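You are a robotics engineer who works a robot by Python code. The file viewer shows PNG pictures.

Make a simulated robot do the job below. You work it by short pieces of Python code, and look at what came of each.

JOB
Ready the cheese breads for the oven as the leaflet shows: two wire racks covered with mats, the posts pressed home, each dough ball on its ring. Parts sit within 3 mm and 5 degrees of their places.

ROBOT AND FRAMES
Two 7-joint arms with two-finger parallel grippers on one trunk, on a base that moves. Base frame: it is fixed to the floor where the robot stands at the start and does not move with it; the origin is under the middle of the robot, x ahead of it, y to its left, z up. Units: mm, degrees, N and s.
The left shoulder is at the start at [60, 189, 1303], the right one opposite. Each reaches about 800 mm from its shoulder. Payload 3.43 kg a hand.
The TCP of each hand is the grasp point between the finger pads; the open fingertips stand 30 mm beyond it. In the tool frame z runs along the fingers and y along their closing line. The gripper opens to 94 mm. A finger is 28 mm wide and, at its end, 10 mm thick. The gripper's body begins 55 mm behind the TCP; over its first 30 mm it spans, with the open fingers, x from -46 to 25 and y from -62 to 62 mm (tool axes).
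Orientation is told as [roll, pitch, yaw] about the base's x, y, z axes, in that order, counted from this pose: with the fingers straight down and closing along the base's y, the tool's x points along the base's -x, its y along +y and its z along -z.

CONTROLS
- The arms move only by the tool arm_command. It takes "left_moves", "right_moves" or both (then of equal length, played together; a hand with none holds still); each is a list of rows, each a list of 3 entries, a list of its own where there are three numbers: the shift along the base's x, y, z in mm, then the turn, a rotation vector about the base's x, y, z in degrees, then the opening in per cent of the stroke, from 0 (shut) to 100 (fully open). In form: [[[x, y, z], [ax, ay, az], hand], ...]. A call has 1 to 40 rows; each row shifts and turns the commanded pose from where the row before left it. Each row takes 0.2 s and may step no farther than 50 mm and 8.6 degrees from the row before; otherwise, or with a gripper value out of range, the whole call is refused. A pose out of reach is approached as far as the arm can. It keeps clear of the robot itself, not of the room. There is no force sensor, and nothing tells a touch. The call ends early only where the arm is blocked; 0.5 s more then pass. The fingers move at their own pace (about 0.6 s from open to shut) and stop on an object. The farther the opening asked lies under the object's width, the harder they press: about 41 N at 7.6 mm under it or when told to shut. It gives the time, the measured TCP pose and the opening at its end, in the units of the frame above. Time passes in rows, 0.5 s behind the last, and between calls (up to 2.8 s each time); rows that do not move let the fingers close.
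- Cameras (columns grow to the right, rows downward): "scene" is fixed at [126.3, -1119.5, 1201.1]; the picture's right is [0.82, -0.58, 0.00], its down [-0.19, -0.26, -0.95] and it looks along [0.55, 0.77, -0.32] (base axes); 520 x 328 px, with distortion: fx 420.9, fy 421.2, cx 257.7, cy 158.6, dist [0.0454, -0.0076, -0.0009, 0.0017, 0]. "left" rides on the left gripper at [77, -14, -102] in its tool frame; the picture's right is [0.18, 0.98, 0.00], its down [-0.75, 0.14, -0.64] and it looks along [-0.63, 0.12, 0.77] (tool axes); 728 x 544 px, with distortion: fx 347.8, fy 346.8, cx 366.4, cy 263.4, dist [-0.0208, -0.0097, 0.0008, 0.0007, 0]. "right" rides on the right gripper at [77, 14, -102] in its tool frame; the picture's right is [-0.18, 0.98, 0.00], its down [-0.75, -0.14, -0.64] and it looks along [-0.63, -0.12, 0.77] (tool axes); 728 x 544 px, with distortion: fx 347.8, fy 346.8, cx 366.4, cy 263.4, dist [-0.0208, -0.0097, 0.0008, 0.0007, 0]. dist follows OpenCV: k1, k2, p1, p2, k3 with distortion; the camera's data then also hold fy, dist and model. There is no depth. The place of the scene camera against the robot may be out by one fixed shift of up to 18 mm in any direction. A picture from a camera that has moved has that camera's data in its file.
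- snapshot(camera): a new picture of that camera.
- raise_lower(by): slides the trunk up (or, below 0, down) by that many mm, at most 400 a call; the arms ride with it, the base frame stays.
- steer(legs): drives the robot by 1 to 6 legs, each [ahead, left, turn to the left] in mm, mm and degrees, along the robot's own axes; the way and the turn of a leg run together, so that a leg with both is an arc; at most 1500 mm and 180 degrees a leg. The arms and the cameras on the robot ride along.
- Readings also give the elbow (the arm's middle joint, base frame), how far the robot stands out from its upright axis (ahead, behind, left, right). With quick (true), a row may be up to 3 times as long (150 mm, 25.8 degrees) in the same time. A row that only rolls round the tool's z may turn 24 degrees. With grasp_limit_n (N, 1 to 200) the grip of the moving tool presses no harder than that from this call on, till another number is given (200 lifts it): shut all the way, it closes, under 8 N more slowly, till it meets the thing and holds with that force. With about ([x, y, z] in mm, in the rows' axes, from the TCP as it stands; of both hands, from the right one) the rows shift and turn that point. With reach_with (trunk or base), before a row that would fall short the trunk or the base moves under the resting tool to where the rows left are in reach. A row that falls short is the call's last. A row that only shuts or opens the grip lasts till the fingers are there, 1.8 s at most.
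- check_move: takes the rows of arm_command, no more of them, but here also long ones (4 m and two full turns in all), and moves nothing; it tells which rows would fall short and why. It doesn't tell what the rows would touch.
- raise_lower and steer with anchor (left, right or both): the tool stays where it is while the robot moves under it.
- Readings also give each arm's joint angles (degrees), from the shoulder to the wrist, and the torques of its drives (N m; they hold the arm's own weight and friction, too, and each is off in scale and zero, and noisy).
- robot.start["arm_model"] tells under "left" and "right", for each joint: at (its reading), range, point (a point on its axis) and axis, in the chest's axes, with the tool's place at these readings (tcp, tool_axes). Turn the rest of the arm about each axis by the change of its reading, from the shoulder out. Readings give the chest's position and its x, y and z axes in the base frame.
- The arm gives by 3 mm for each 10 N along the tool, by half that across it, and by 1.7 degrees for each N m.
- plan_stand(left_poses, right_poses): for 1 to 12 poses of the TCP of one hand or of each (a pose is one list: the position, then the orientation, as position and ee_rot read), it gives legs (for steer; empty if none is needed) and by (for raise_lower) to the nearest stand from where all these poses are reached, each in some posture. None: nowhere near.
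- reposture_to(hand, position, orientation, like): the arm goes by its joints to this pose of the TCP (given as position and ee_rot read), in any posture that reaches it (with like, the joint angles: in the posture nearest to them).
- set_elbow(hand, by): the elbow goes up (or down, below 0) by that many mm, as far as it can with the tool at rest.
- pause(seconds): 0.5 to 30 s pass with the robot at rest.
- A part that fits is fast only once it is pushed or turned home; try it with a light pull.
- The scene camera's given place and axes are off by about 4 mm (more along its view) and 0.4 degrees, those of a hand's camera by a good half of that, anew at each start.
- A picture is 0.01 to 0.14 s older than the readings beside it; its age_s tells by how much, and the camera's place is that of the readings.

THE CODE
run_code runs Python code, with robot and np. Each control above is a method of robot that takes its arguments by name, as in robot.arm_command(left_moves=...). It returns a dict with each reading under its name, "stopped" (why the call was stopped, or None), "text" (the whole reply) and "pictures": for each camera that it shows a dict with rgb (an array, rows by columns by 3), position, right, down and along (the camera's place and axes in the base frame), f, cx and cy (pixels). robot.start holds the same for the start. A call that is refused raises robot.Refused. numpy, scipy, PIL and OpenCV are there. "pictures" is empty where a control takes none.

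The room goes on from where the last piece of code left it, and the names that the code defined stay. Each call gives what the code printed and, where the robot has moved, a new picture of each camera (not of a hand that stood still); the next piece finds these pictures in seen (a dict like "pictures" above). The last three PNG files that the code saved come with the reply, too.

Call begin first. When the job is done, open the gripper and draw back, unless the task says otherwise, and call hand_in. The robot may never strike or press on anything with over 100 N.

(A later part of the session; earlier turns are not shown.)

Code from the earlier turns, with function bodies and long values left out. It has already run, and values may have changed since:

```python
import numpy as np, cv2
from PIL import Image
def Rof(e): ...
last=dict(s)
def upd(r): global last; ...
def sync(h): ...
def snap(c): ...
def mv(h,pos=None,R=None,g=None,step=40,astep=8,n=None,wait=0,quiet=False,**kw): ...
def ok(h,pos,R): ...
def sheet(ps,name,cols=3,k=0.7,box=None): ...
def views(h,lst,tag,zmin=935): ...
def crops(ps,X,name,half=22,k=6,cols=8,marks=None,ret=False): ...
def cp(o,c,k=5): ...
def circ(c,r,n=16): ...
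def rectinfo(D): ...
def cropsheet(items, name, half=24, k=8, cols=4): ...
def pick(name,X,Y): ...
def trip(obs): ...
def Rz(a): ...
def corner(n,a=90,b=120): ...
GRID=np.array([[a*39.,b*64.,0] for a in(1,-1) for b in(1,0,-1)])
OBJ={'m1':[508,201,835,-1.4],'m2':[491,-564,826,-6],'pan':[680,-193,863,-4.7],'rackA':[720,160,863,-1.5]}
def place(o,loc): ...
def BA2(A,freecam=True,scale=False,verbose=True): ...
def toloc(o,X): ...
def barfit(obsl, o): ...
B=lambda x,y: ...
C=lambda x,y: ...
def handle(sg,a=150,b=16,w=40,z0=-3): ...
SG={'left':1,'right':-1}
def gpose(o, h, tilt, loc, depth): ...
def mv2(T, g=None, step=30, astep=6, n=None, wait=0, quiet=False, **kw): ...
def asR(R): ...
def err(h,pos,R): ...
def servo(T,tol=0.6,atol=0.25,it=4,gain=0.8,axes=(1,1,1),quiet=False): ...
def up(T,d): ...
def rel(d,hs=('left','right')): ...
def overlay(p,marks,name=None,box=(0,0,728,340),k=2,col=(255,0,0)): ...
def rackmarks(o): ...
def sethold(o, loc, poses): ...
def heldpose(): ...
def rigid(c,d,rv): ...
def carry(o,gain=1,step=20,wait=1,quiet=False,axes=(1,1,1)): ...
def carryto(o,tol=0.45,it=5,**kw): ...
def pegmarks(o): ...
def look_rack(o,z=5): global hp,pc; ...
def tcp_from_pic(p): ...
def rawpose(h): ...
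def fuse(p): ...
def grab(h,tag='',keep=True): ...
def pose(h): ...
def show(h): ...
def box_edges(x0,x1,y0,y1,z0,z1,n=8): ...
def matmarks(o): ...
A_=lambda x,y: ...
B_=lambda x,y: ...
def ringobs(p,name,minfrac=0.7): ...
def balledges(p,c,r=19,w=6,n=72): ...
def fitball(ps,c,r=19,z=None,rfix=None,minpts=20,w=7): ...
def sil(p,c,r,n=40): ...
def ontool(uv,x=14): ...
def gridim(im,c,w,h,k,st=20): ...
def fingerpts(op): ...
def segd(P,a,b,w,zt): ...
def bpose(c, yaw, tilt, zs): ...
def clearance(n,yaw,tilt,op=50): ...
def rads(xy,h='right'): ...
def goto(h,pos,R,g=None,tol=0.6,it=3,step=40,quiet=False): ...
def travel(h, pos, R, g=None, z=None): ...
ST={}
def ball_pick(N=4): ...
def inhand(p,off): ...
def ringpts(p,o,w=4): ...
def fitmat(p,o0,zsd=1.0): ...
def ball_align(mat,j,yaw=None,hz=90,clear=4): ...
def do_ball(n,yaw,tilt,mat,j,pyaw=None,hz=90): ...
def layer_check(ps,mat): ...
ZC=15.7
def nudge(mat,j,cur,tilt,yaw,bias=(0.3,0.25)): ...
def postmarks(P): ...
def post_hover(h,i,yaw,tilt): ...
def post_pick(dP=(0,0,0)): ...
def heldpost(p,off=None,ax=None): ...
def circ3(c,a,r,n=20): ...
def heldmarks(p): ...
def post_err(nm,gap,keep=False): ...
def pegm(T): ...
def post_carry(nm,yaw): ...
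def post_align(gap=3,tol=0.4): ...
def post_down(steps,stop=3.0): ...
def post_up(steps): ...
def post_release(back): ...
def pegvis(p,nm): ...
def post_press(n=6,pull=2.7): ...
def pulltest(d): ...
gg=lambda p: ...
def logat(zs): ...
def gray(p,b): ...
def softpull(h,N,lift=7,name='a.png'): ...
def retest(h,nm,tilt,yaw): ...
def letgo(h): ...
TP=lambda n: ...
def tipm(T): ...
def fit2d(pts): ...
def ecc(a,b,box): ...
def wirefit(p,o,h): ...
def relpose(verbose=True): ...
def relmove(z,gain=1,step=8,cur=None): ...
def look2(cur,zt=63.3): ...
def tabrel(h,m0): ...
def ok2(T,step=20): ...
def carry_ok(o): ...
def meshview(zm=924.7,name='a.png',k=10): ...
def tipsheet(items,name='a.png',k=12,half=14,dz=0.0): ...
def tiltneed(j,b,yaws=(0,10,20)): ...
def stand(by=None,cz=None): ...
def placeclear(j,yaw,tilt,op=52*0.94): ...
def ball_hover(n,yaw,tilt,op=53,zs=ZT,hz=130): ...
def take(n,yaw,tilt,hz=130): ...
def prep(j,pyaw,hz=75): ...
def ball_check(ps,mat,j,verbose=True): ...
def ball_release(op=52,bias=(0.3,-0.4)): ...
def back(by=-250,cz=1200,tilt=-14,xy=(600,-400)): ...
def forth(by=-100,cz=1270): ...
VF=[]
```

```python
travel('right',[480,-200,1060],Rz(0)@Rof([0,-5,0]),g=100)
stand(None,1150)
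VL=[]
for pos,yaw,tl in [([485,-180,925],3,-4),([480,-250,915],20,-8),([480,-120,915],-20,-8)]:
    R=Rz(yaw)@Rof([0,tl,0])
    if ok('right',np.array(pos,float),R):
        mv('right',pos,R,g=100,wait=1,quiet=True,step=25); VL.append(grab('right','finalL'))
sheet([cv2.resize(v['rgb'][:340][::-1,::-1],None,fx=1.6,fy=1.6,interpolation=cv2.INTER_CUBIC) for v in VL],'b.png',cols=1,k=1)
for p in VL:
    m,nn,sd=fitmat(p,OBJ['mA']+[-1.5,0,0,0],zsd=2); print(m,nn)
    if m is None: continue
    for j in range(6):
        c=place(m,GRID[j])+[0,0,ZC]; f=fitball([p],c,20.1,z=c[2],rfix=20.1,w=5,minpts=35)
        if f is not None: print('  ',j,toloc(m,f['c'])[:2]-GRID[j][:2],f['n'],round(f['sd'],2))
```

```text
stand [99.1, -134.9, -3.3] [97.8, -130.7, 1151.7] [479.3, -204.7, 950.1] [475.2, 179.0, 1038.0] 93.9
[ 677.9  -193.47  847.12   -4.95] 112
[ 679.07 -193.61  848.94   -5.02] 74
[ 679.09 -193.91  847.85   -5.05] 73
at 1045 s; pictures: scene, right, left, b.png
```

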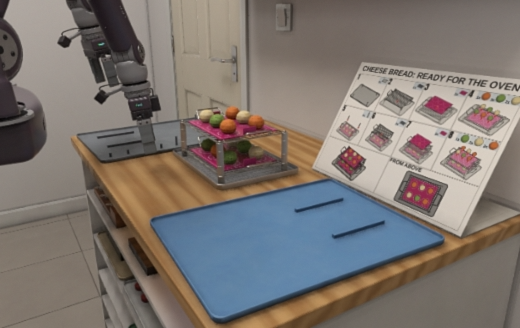

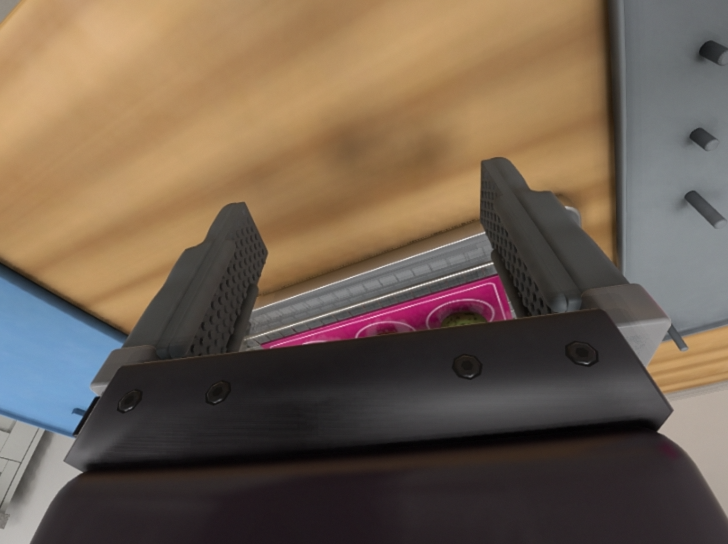

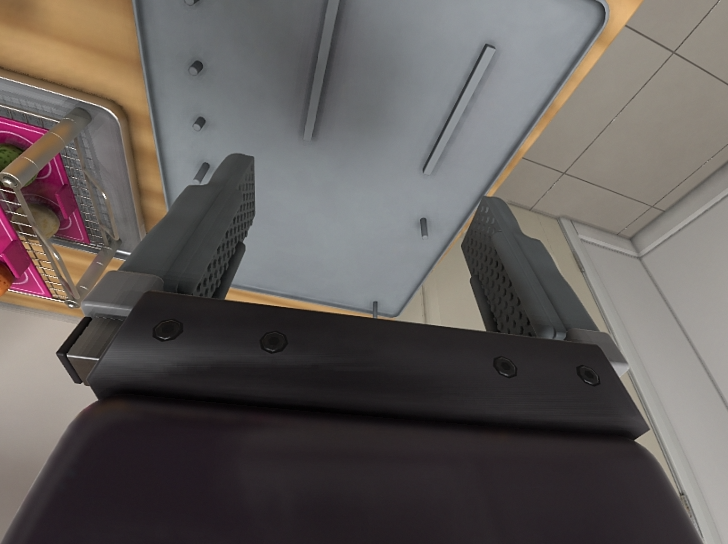

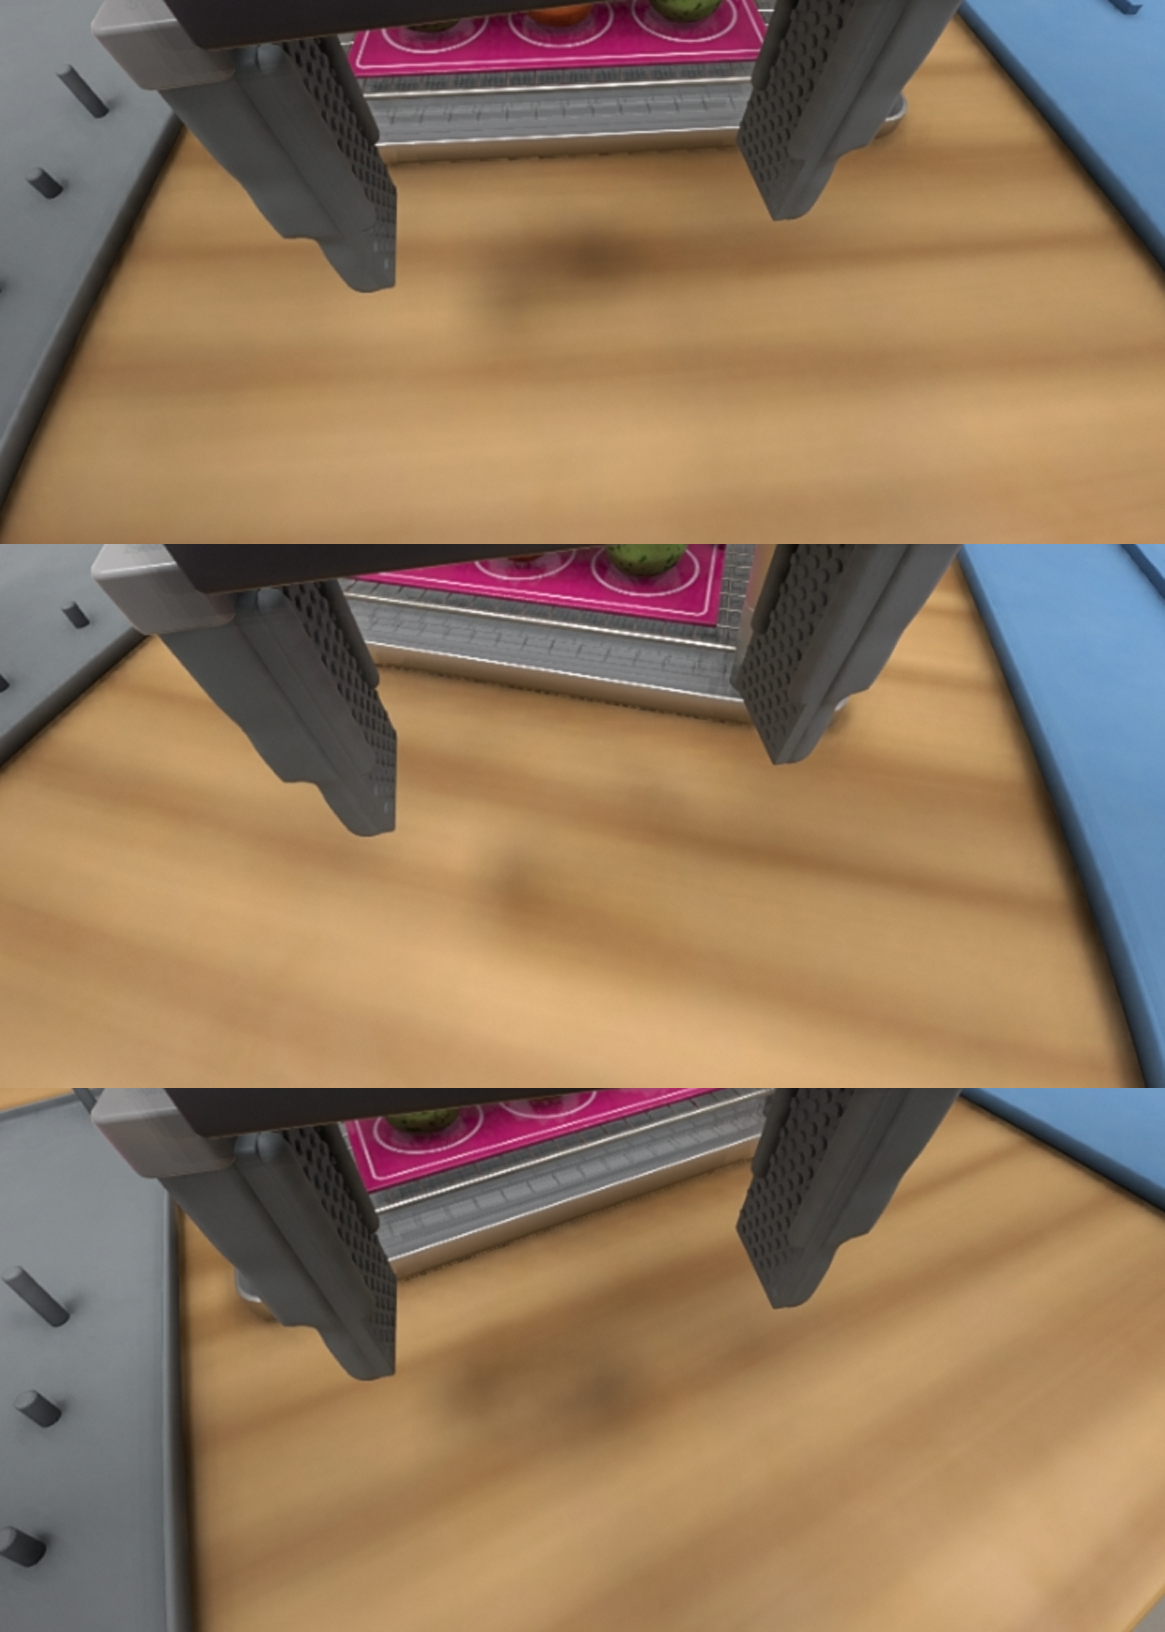

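```python
travel('right',[480,-215,960],Rz(12)@Rof([0,-8,0]))
VL=[]
for pos,yaw,tl in [([490,-215,950],12,-42),([495,-215,905],12,-46),([495,-170,905],0,-46)]:
    R=Rz(yaw)@Rof([0,tl,0])
    if ok('right',np.array(pos,float),R):
        mv('right',pos,R,g=100,wait=1,quiet=True,step=20,astep=4); VL.append(grab('right','finalL')); print(last['right_joint angles'])
sheet([cv2.resize(v['rgb'][:340][::-1,::-1],None,fx=1.8,fy=1.8,interpolation=cv2.INTER_CUBIC) for v in VL[1:]],'b.png',cols=1,k=1)
for p in VL:
    m,nn,sd=fitmat(p,OBJ['mA']+[-1.5,0,0,0],zsd=2); print(m,nn)
    if m is None: continue
    for j in range(6):
        c=place(m,GRID[j])+[0,0,ZC]; f=fitball([p],c,20.1,z=c[2],rfix=20.1,w=5,minpts=35)
        if f is not None: print('  ',j,toloc(m,f['c'])[:2]-GRID[j][:2],f['n'],round(f['sd'],2))
```

```text
!! [('right hand out of reach, approached as far as the arm can', 'row 6 (row 6: joint 2 at its end (1 is at the shoulder); short by 2.0 mm and 3.0 degrees)')] None
[-22.9, -17.3, 73.7, 95.2, -64.5, 3.9, 71.2]
right hand would fall short: row 3 (row 3: joint 2, 5, 7 at its end (1 is at the shoulder); short by 8.0 mm and 3.0 degrees; another posture of the arm reaches the last pose; with reach_with the robot looks for a place from which 
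[-40.6, -5.6, 85.6, 84.7, -129.6, 35.3, 163.8]
[ 678.61 -193.13  847.54   -4.89] 127
   3 [0.42 0.85] [52] 0.47
   4 [1.55 1.09] [40] 0.35
   5 [0.09 0.65] [45] 0.38
[ 677.67 -192.25  846.88   -4.7 ] 42
at 1051 s; pictures: scene, right, b.png
```

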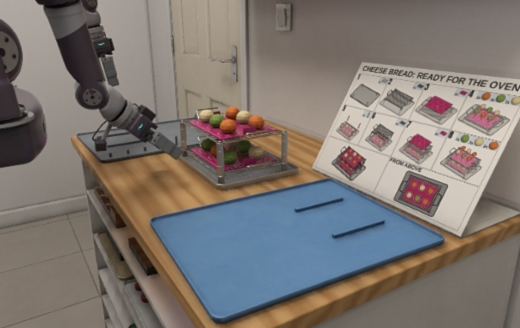

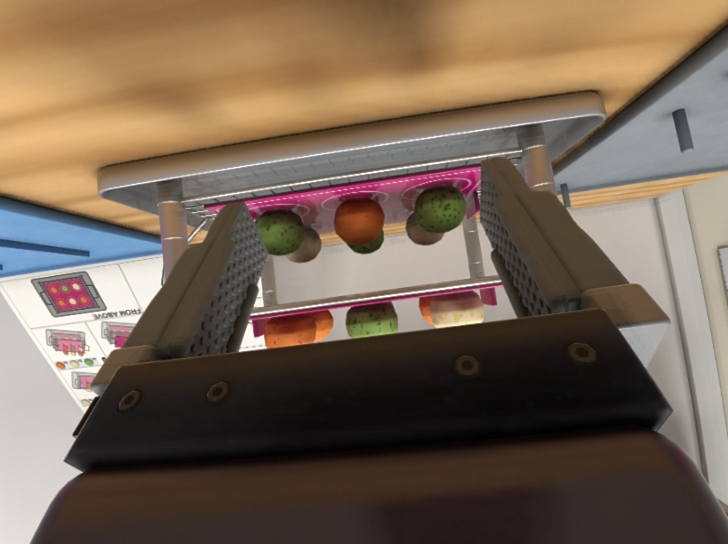

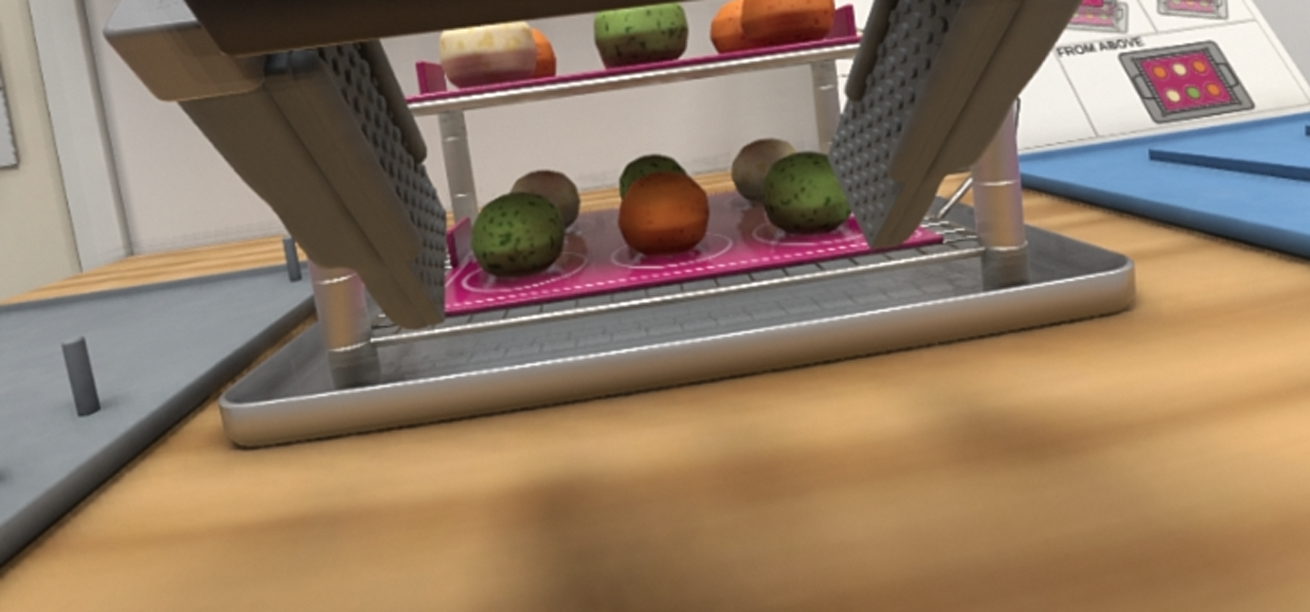

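```python
r=upd(robot.raise_lower(by=160)); print(r.get('stopped'),r['right_position'],r['left_position'])
r=upd(robot.steer(legs=[[-90,0,0]])); print(r.get('stopped'),r['right_position'],r['left_position'],r['right_opening'],r['left_opening'],r['robot x, y, heading'])
for h in SG: sync(h)
r=upd(robot.pause(seconds=2))
ps=snap('scene'); im=ps['rgb'][85:205,160:320]
Image.fromarray(cv2.resize(im,None,fx=7,fy=7,interpolation=cv2.INTER_CUBIC)).save('a.png')
```

```text
None [495.9, -171.2, 1063.5] [474.3, 180.0, 1195.9]
None [405.3, -166.0, 1065.3] [383.5, 184.6, 1197.1] 93.9 93.9 [5.8, -127.3, -3.2]
at 1058 s; pictures: scene, right, left, a.png
```

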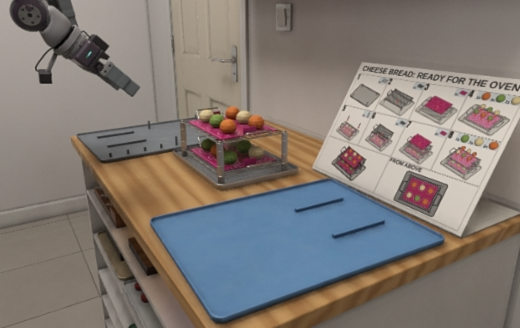

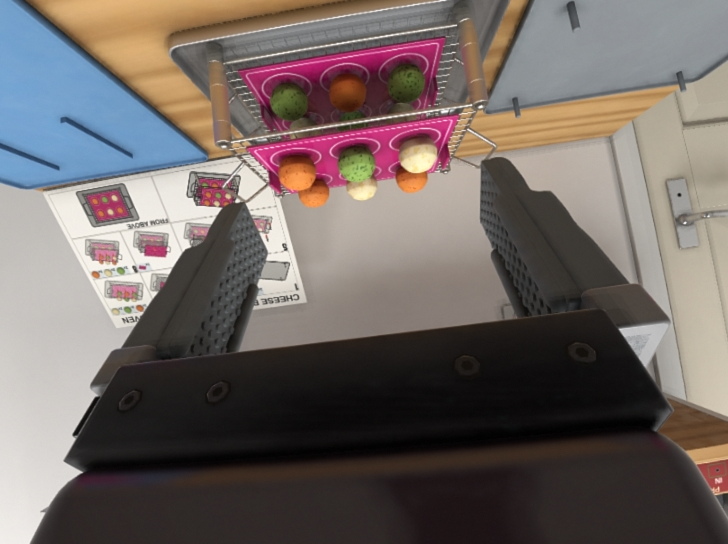

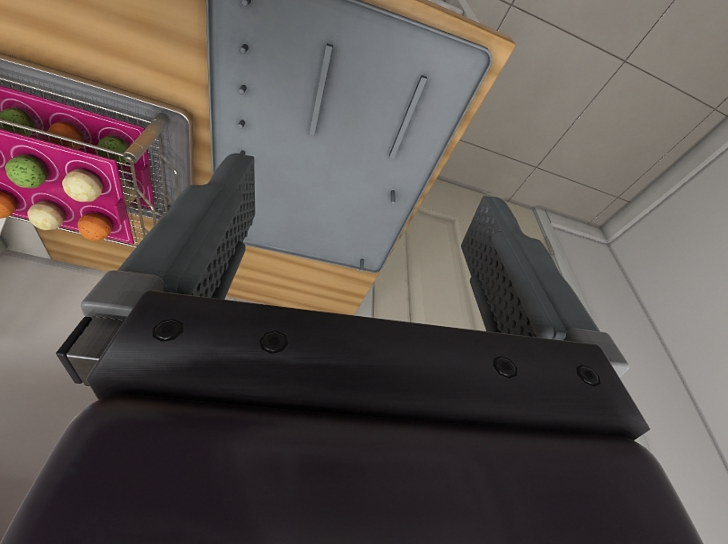

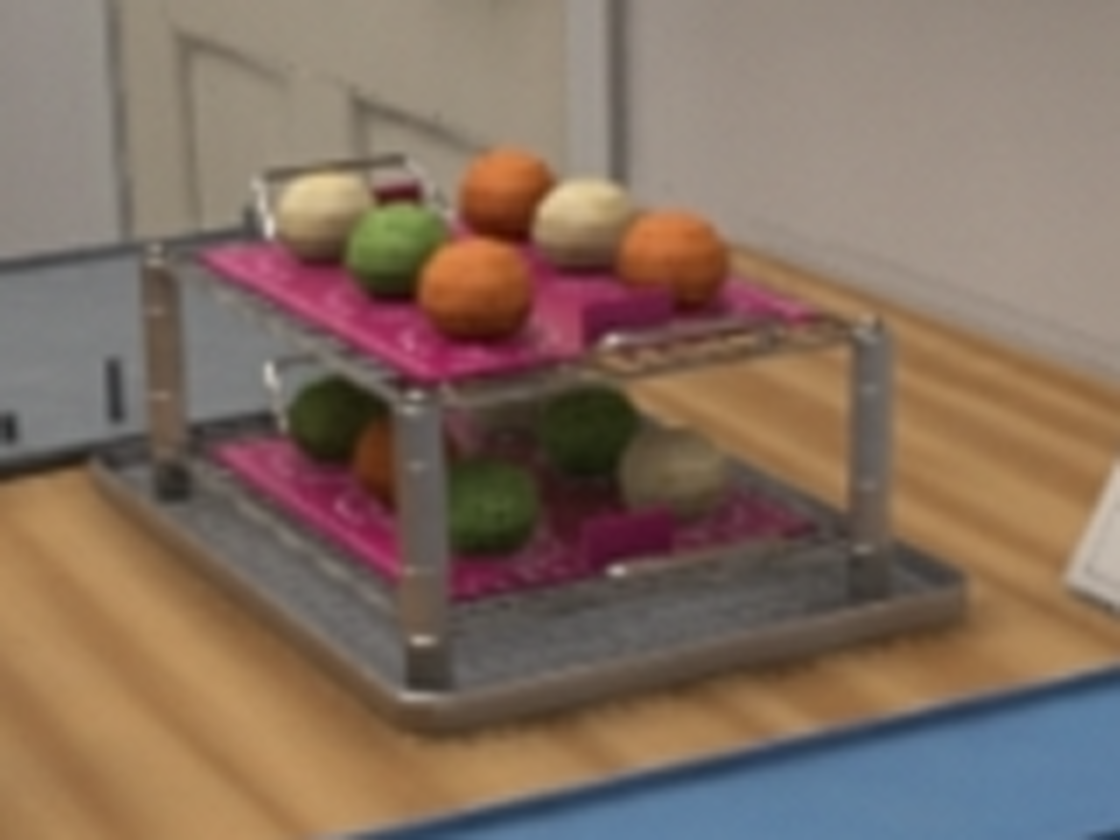

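Request:
hand_in()

```text
Handed in.
```

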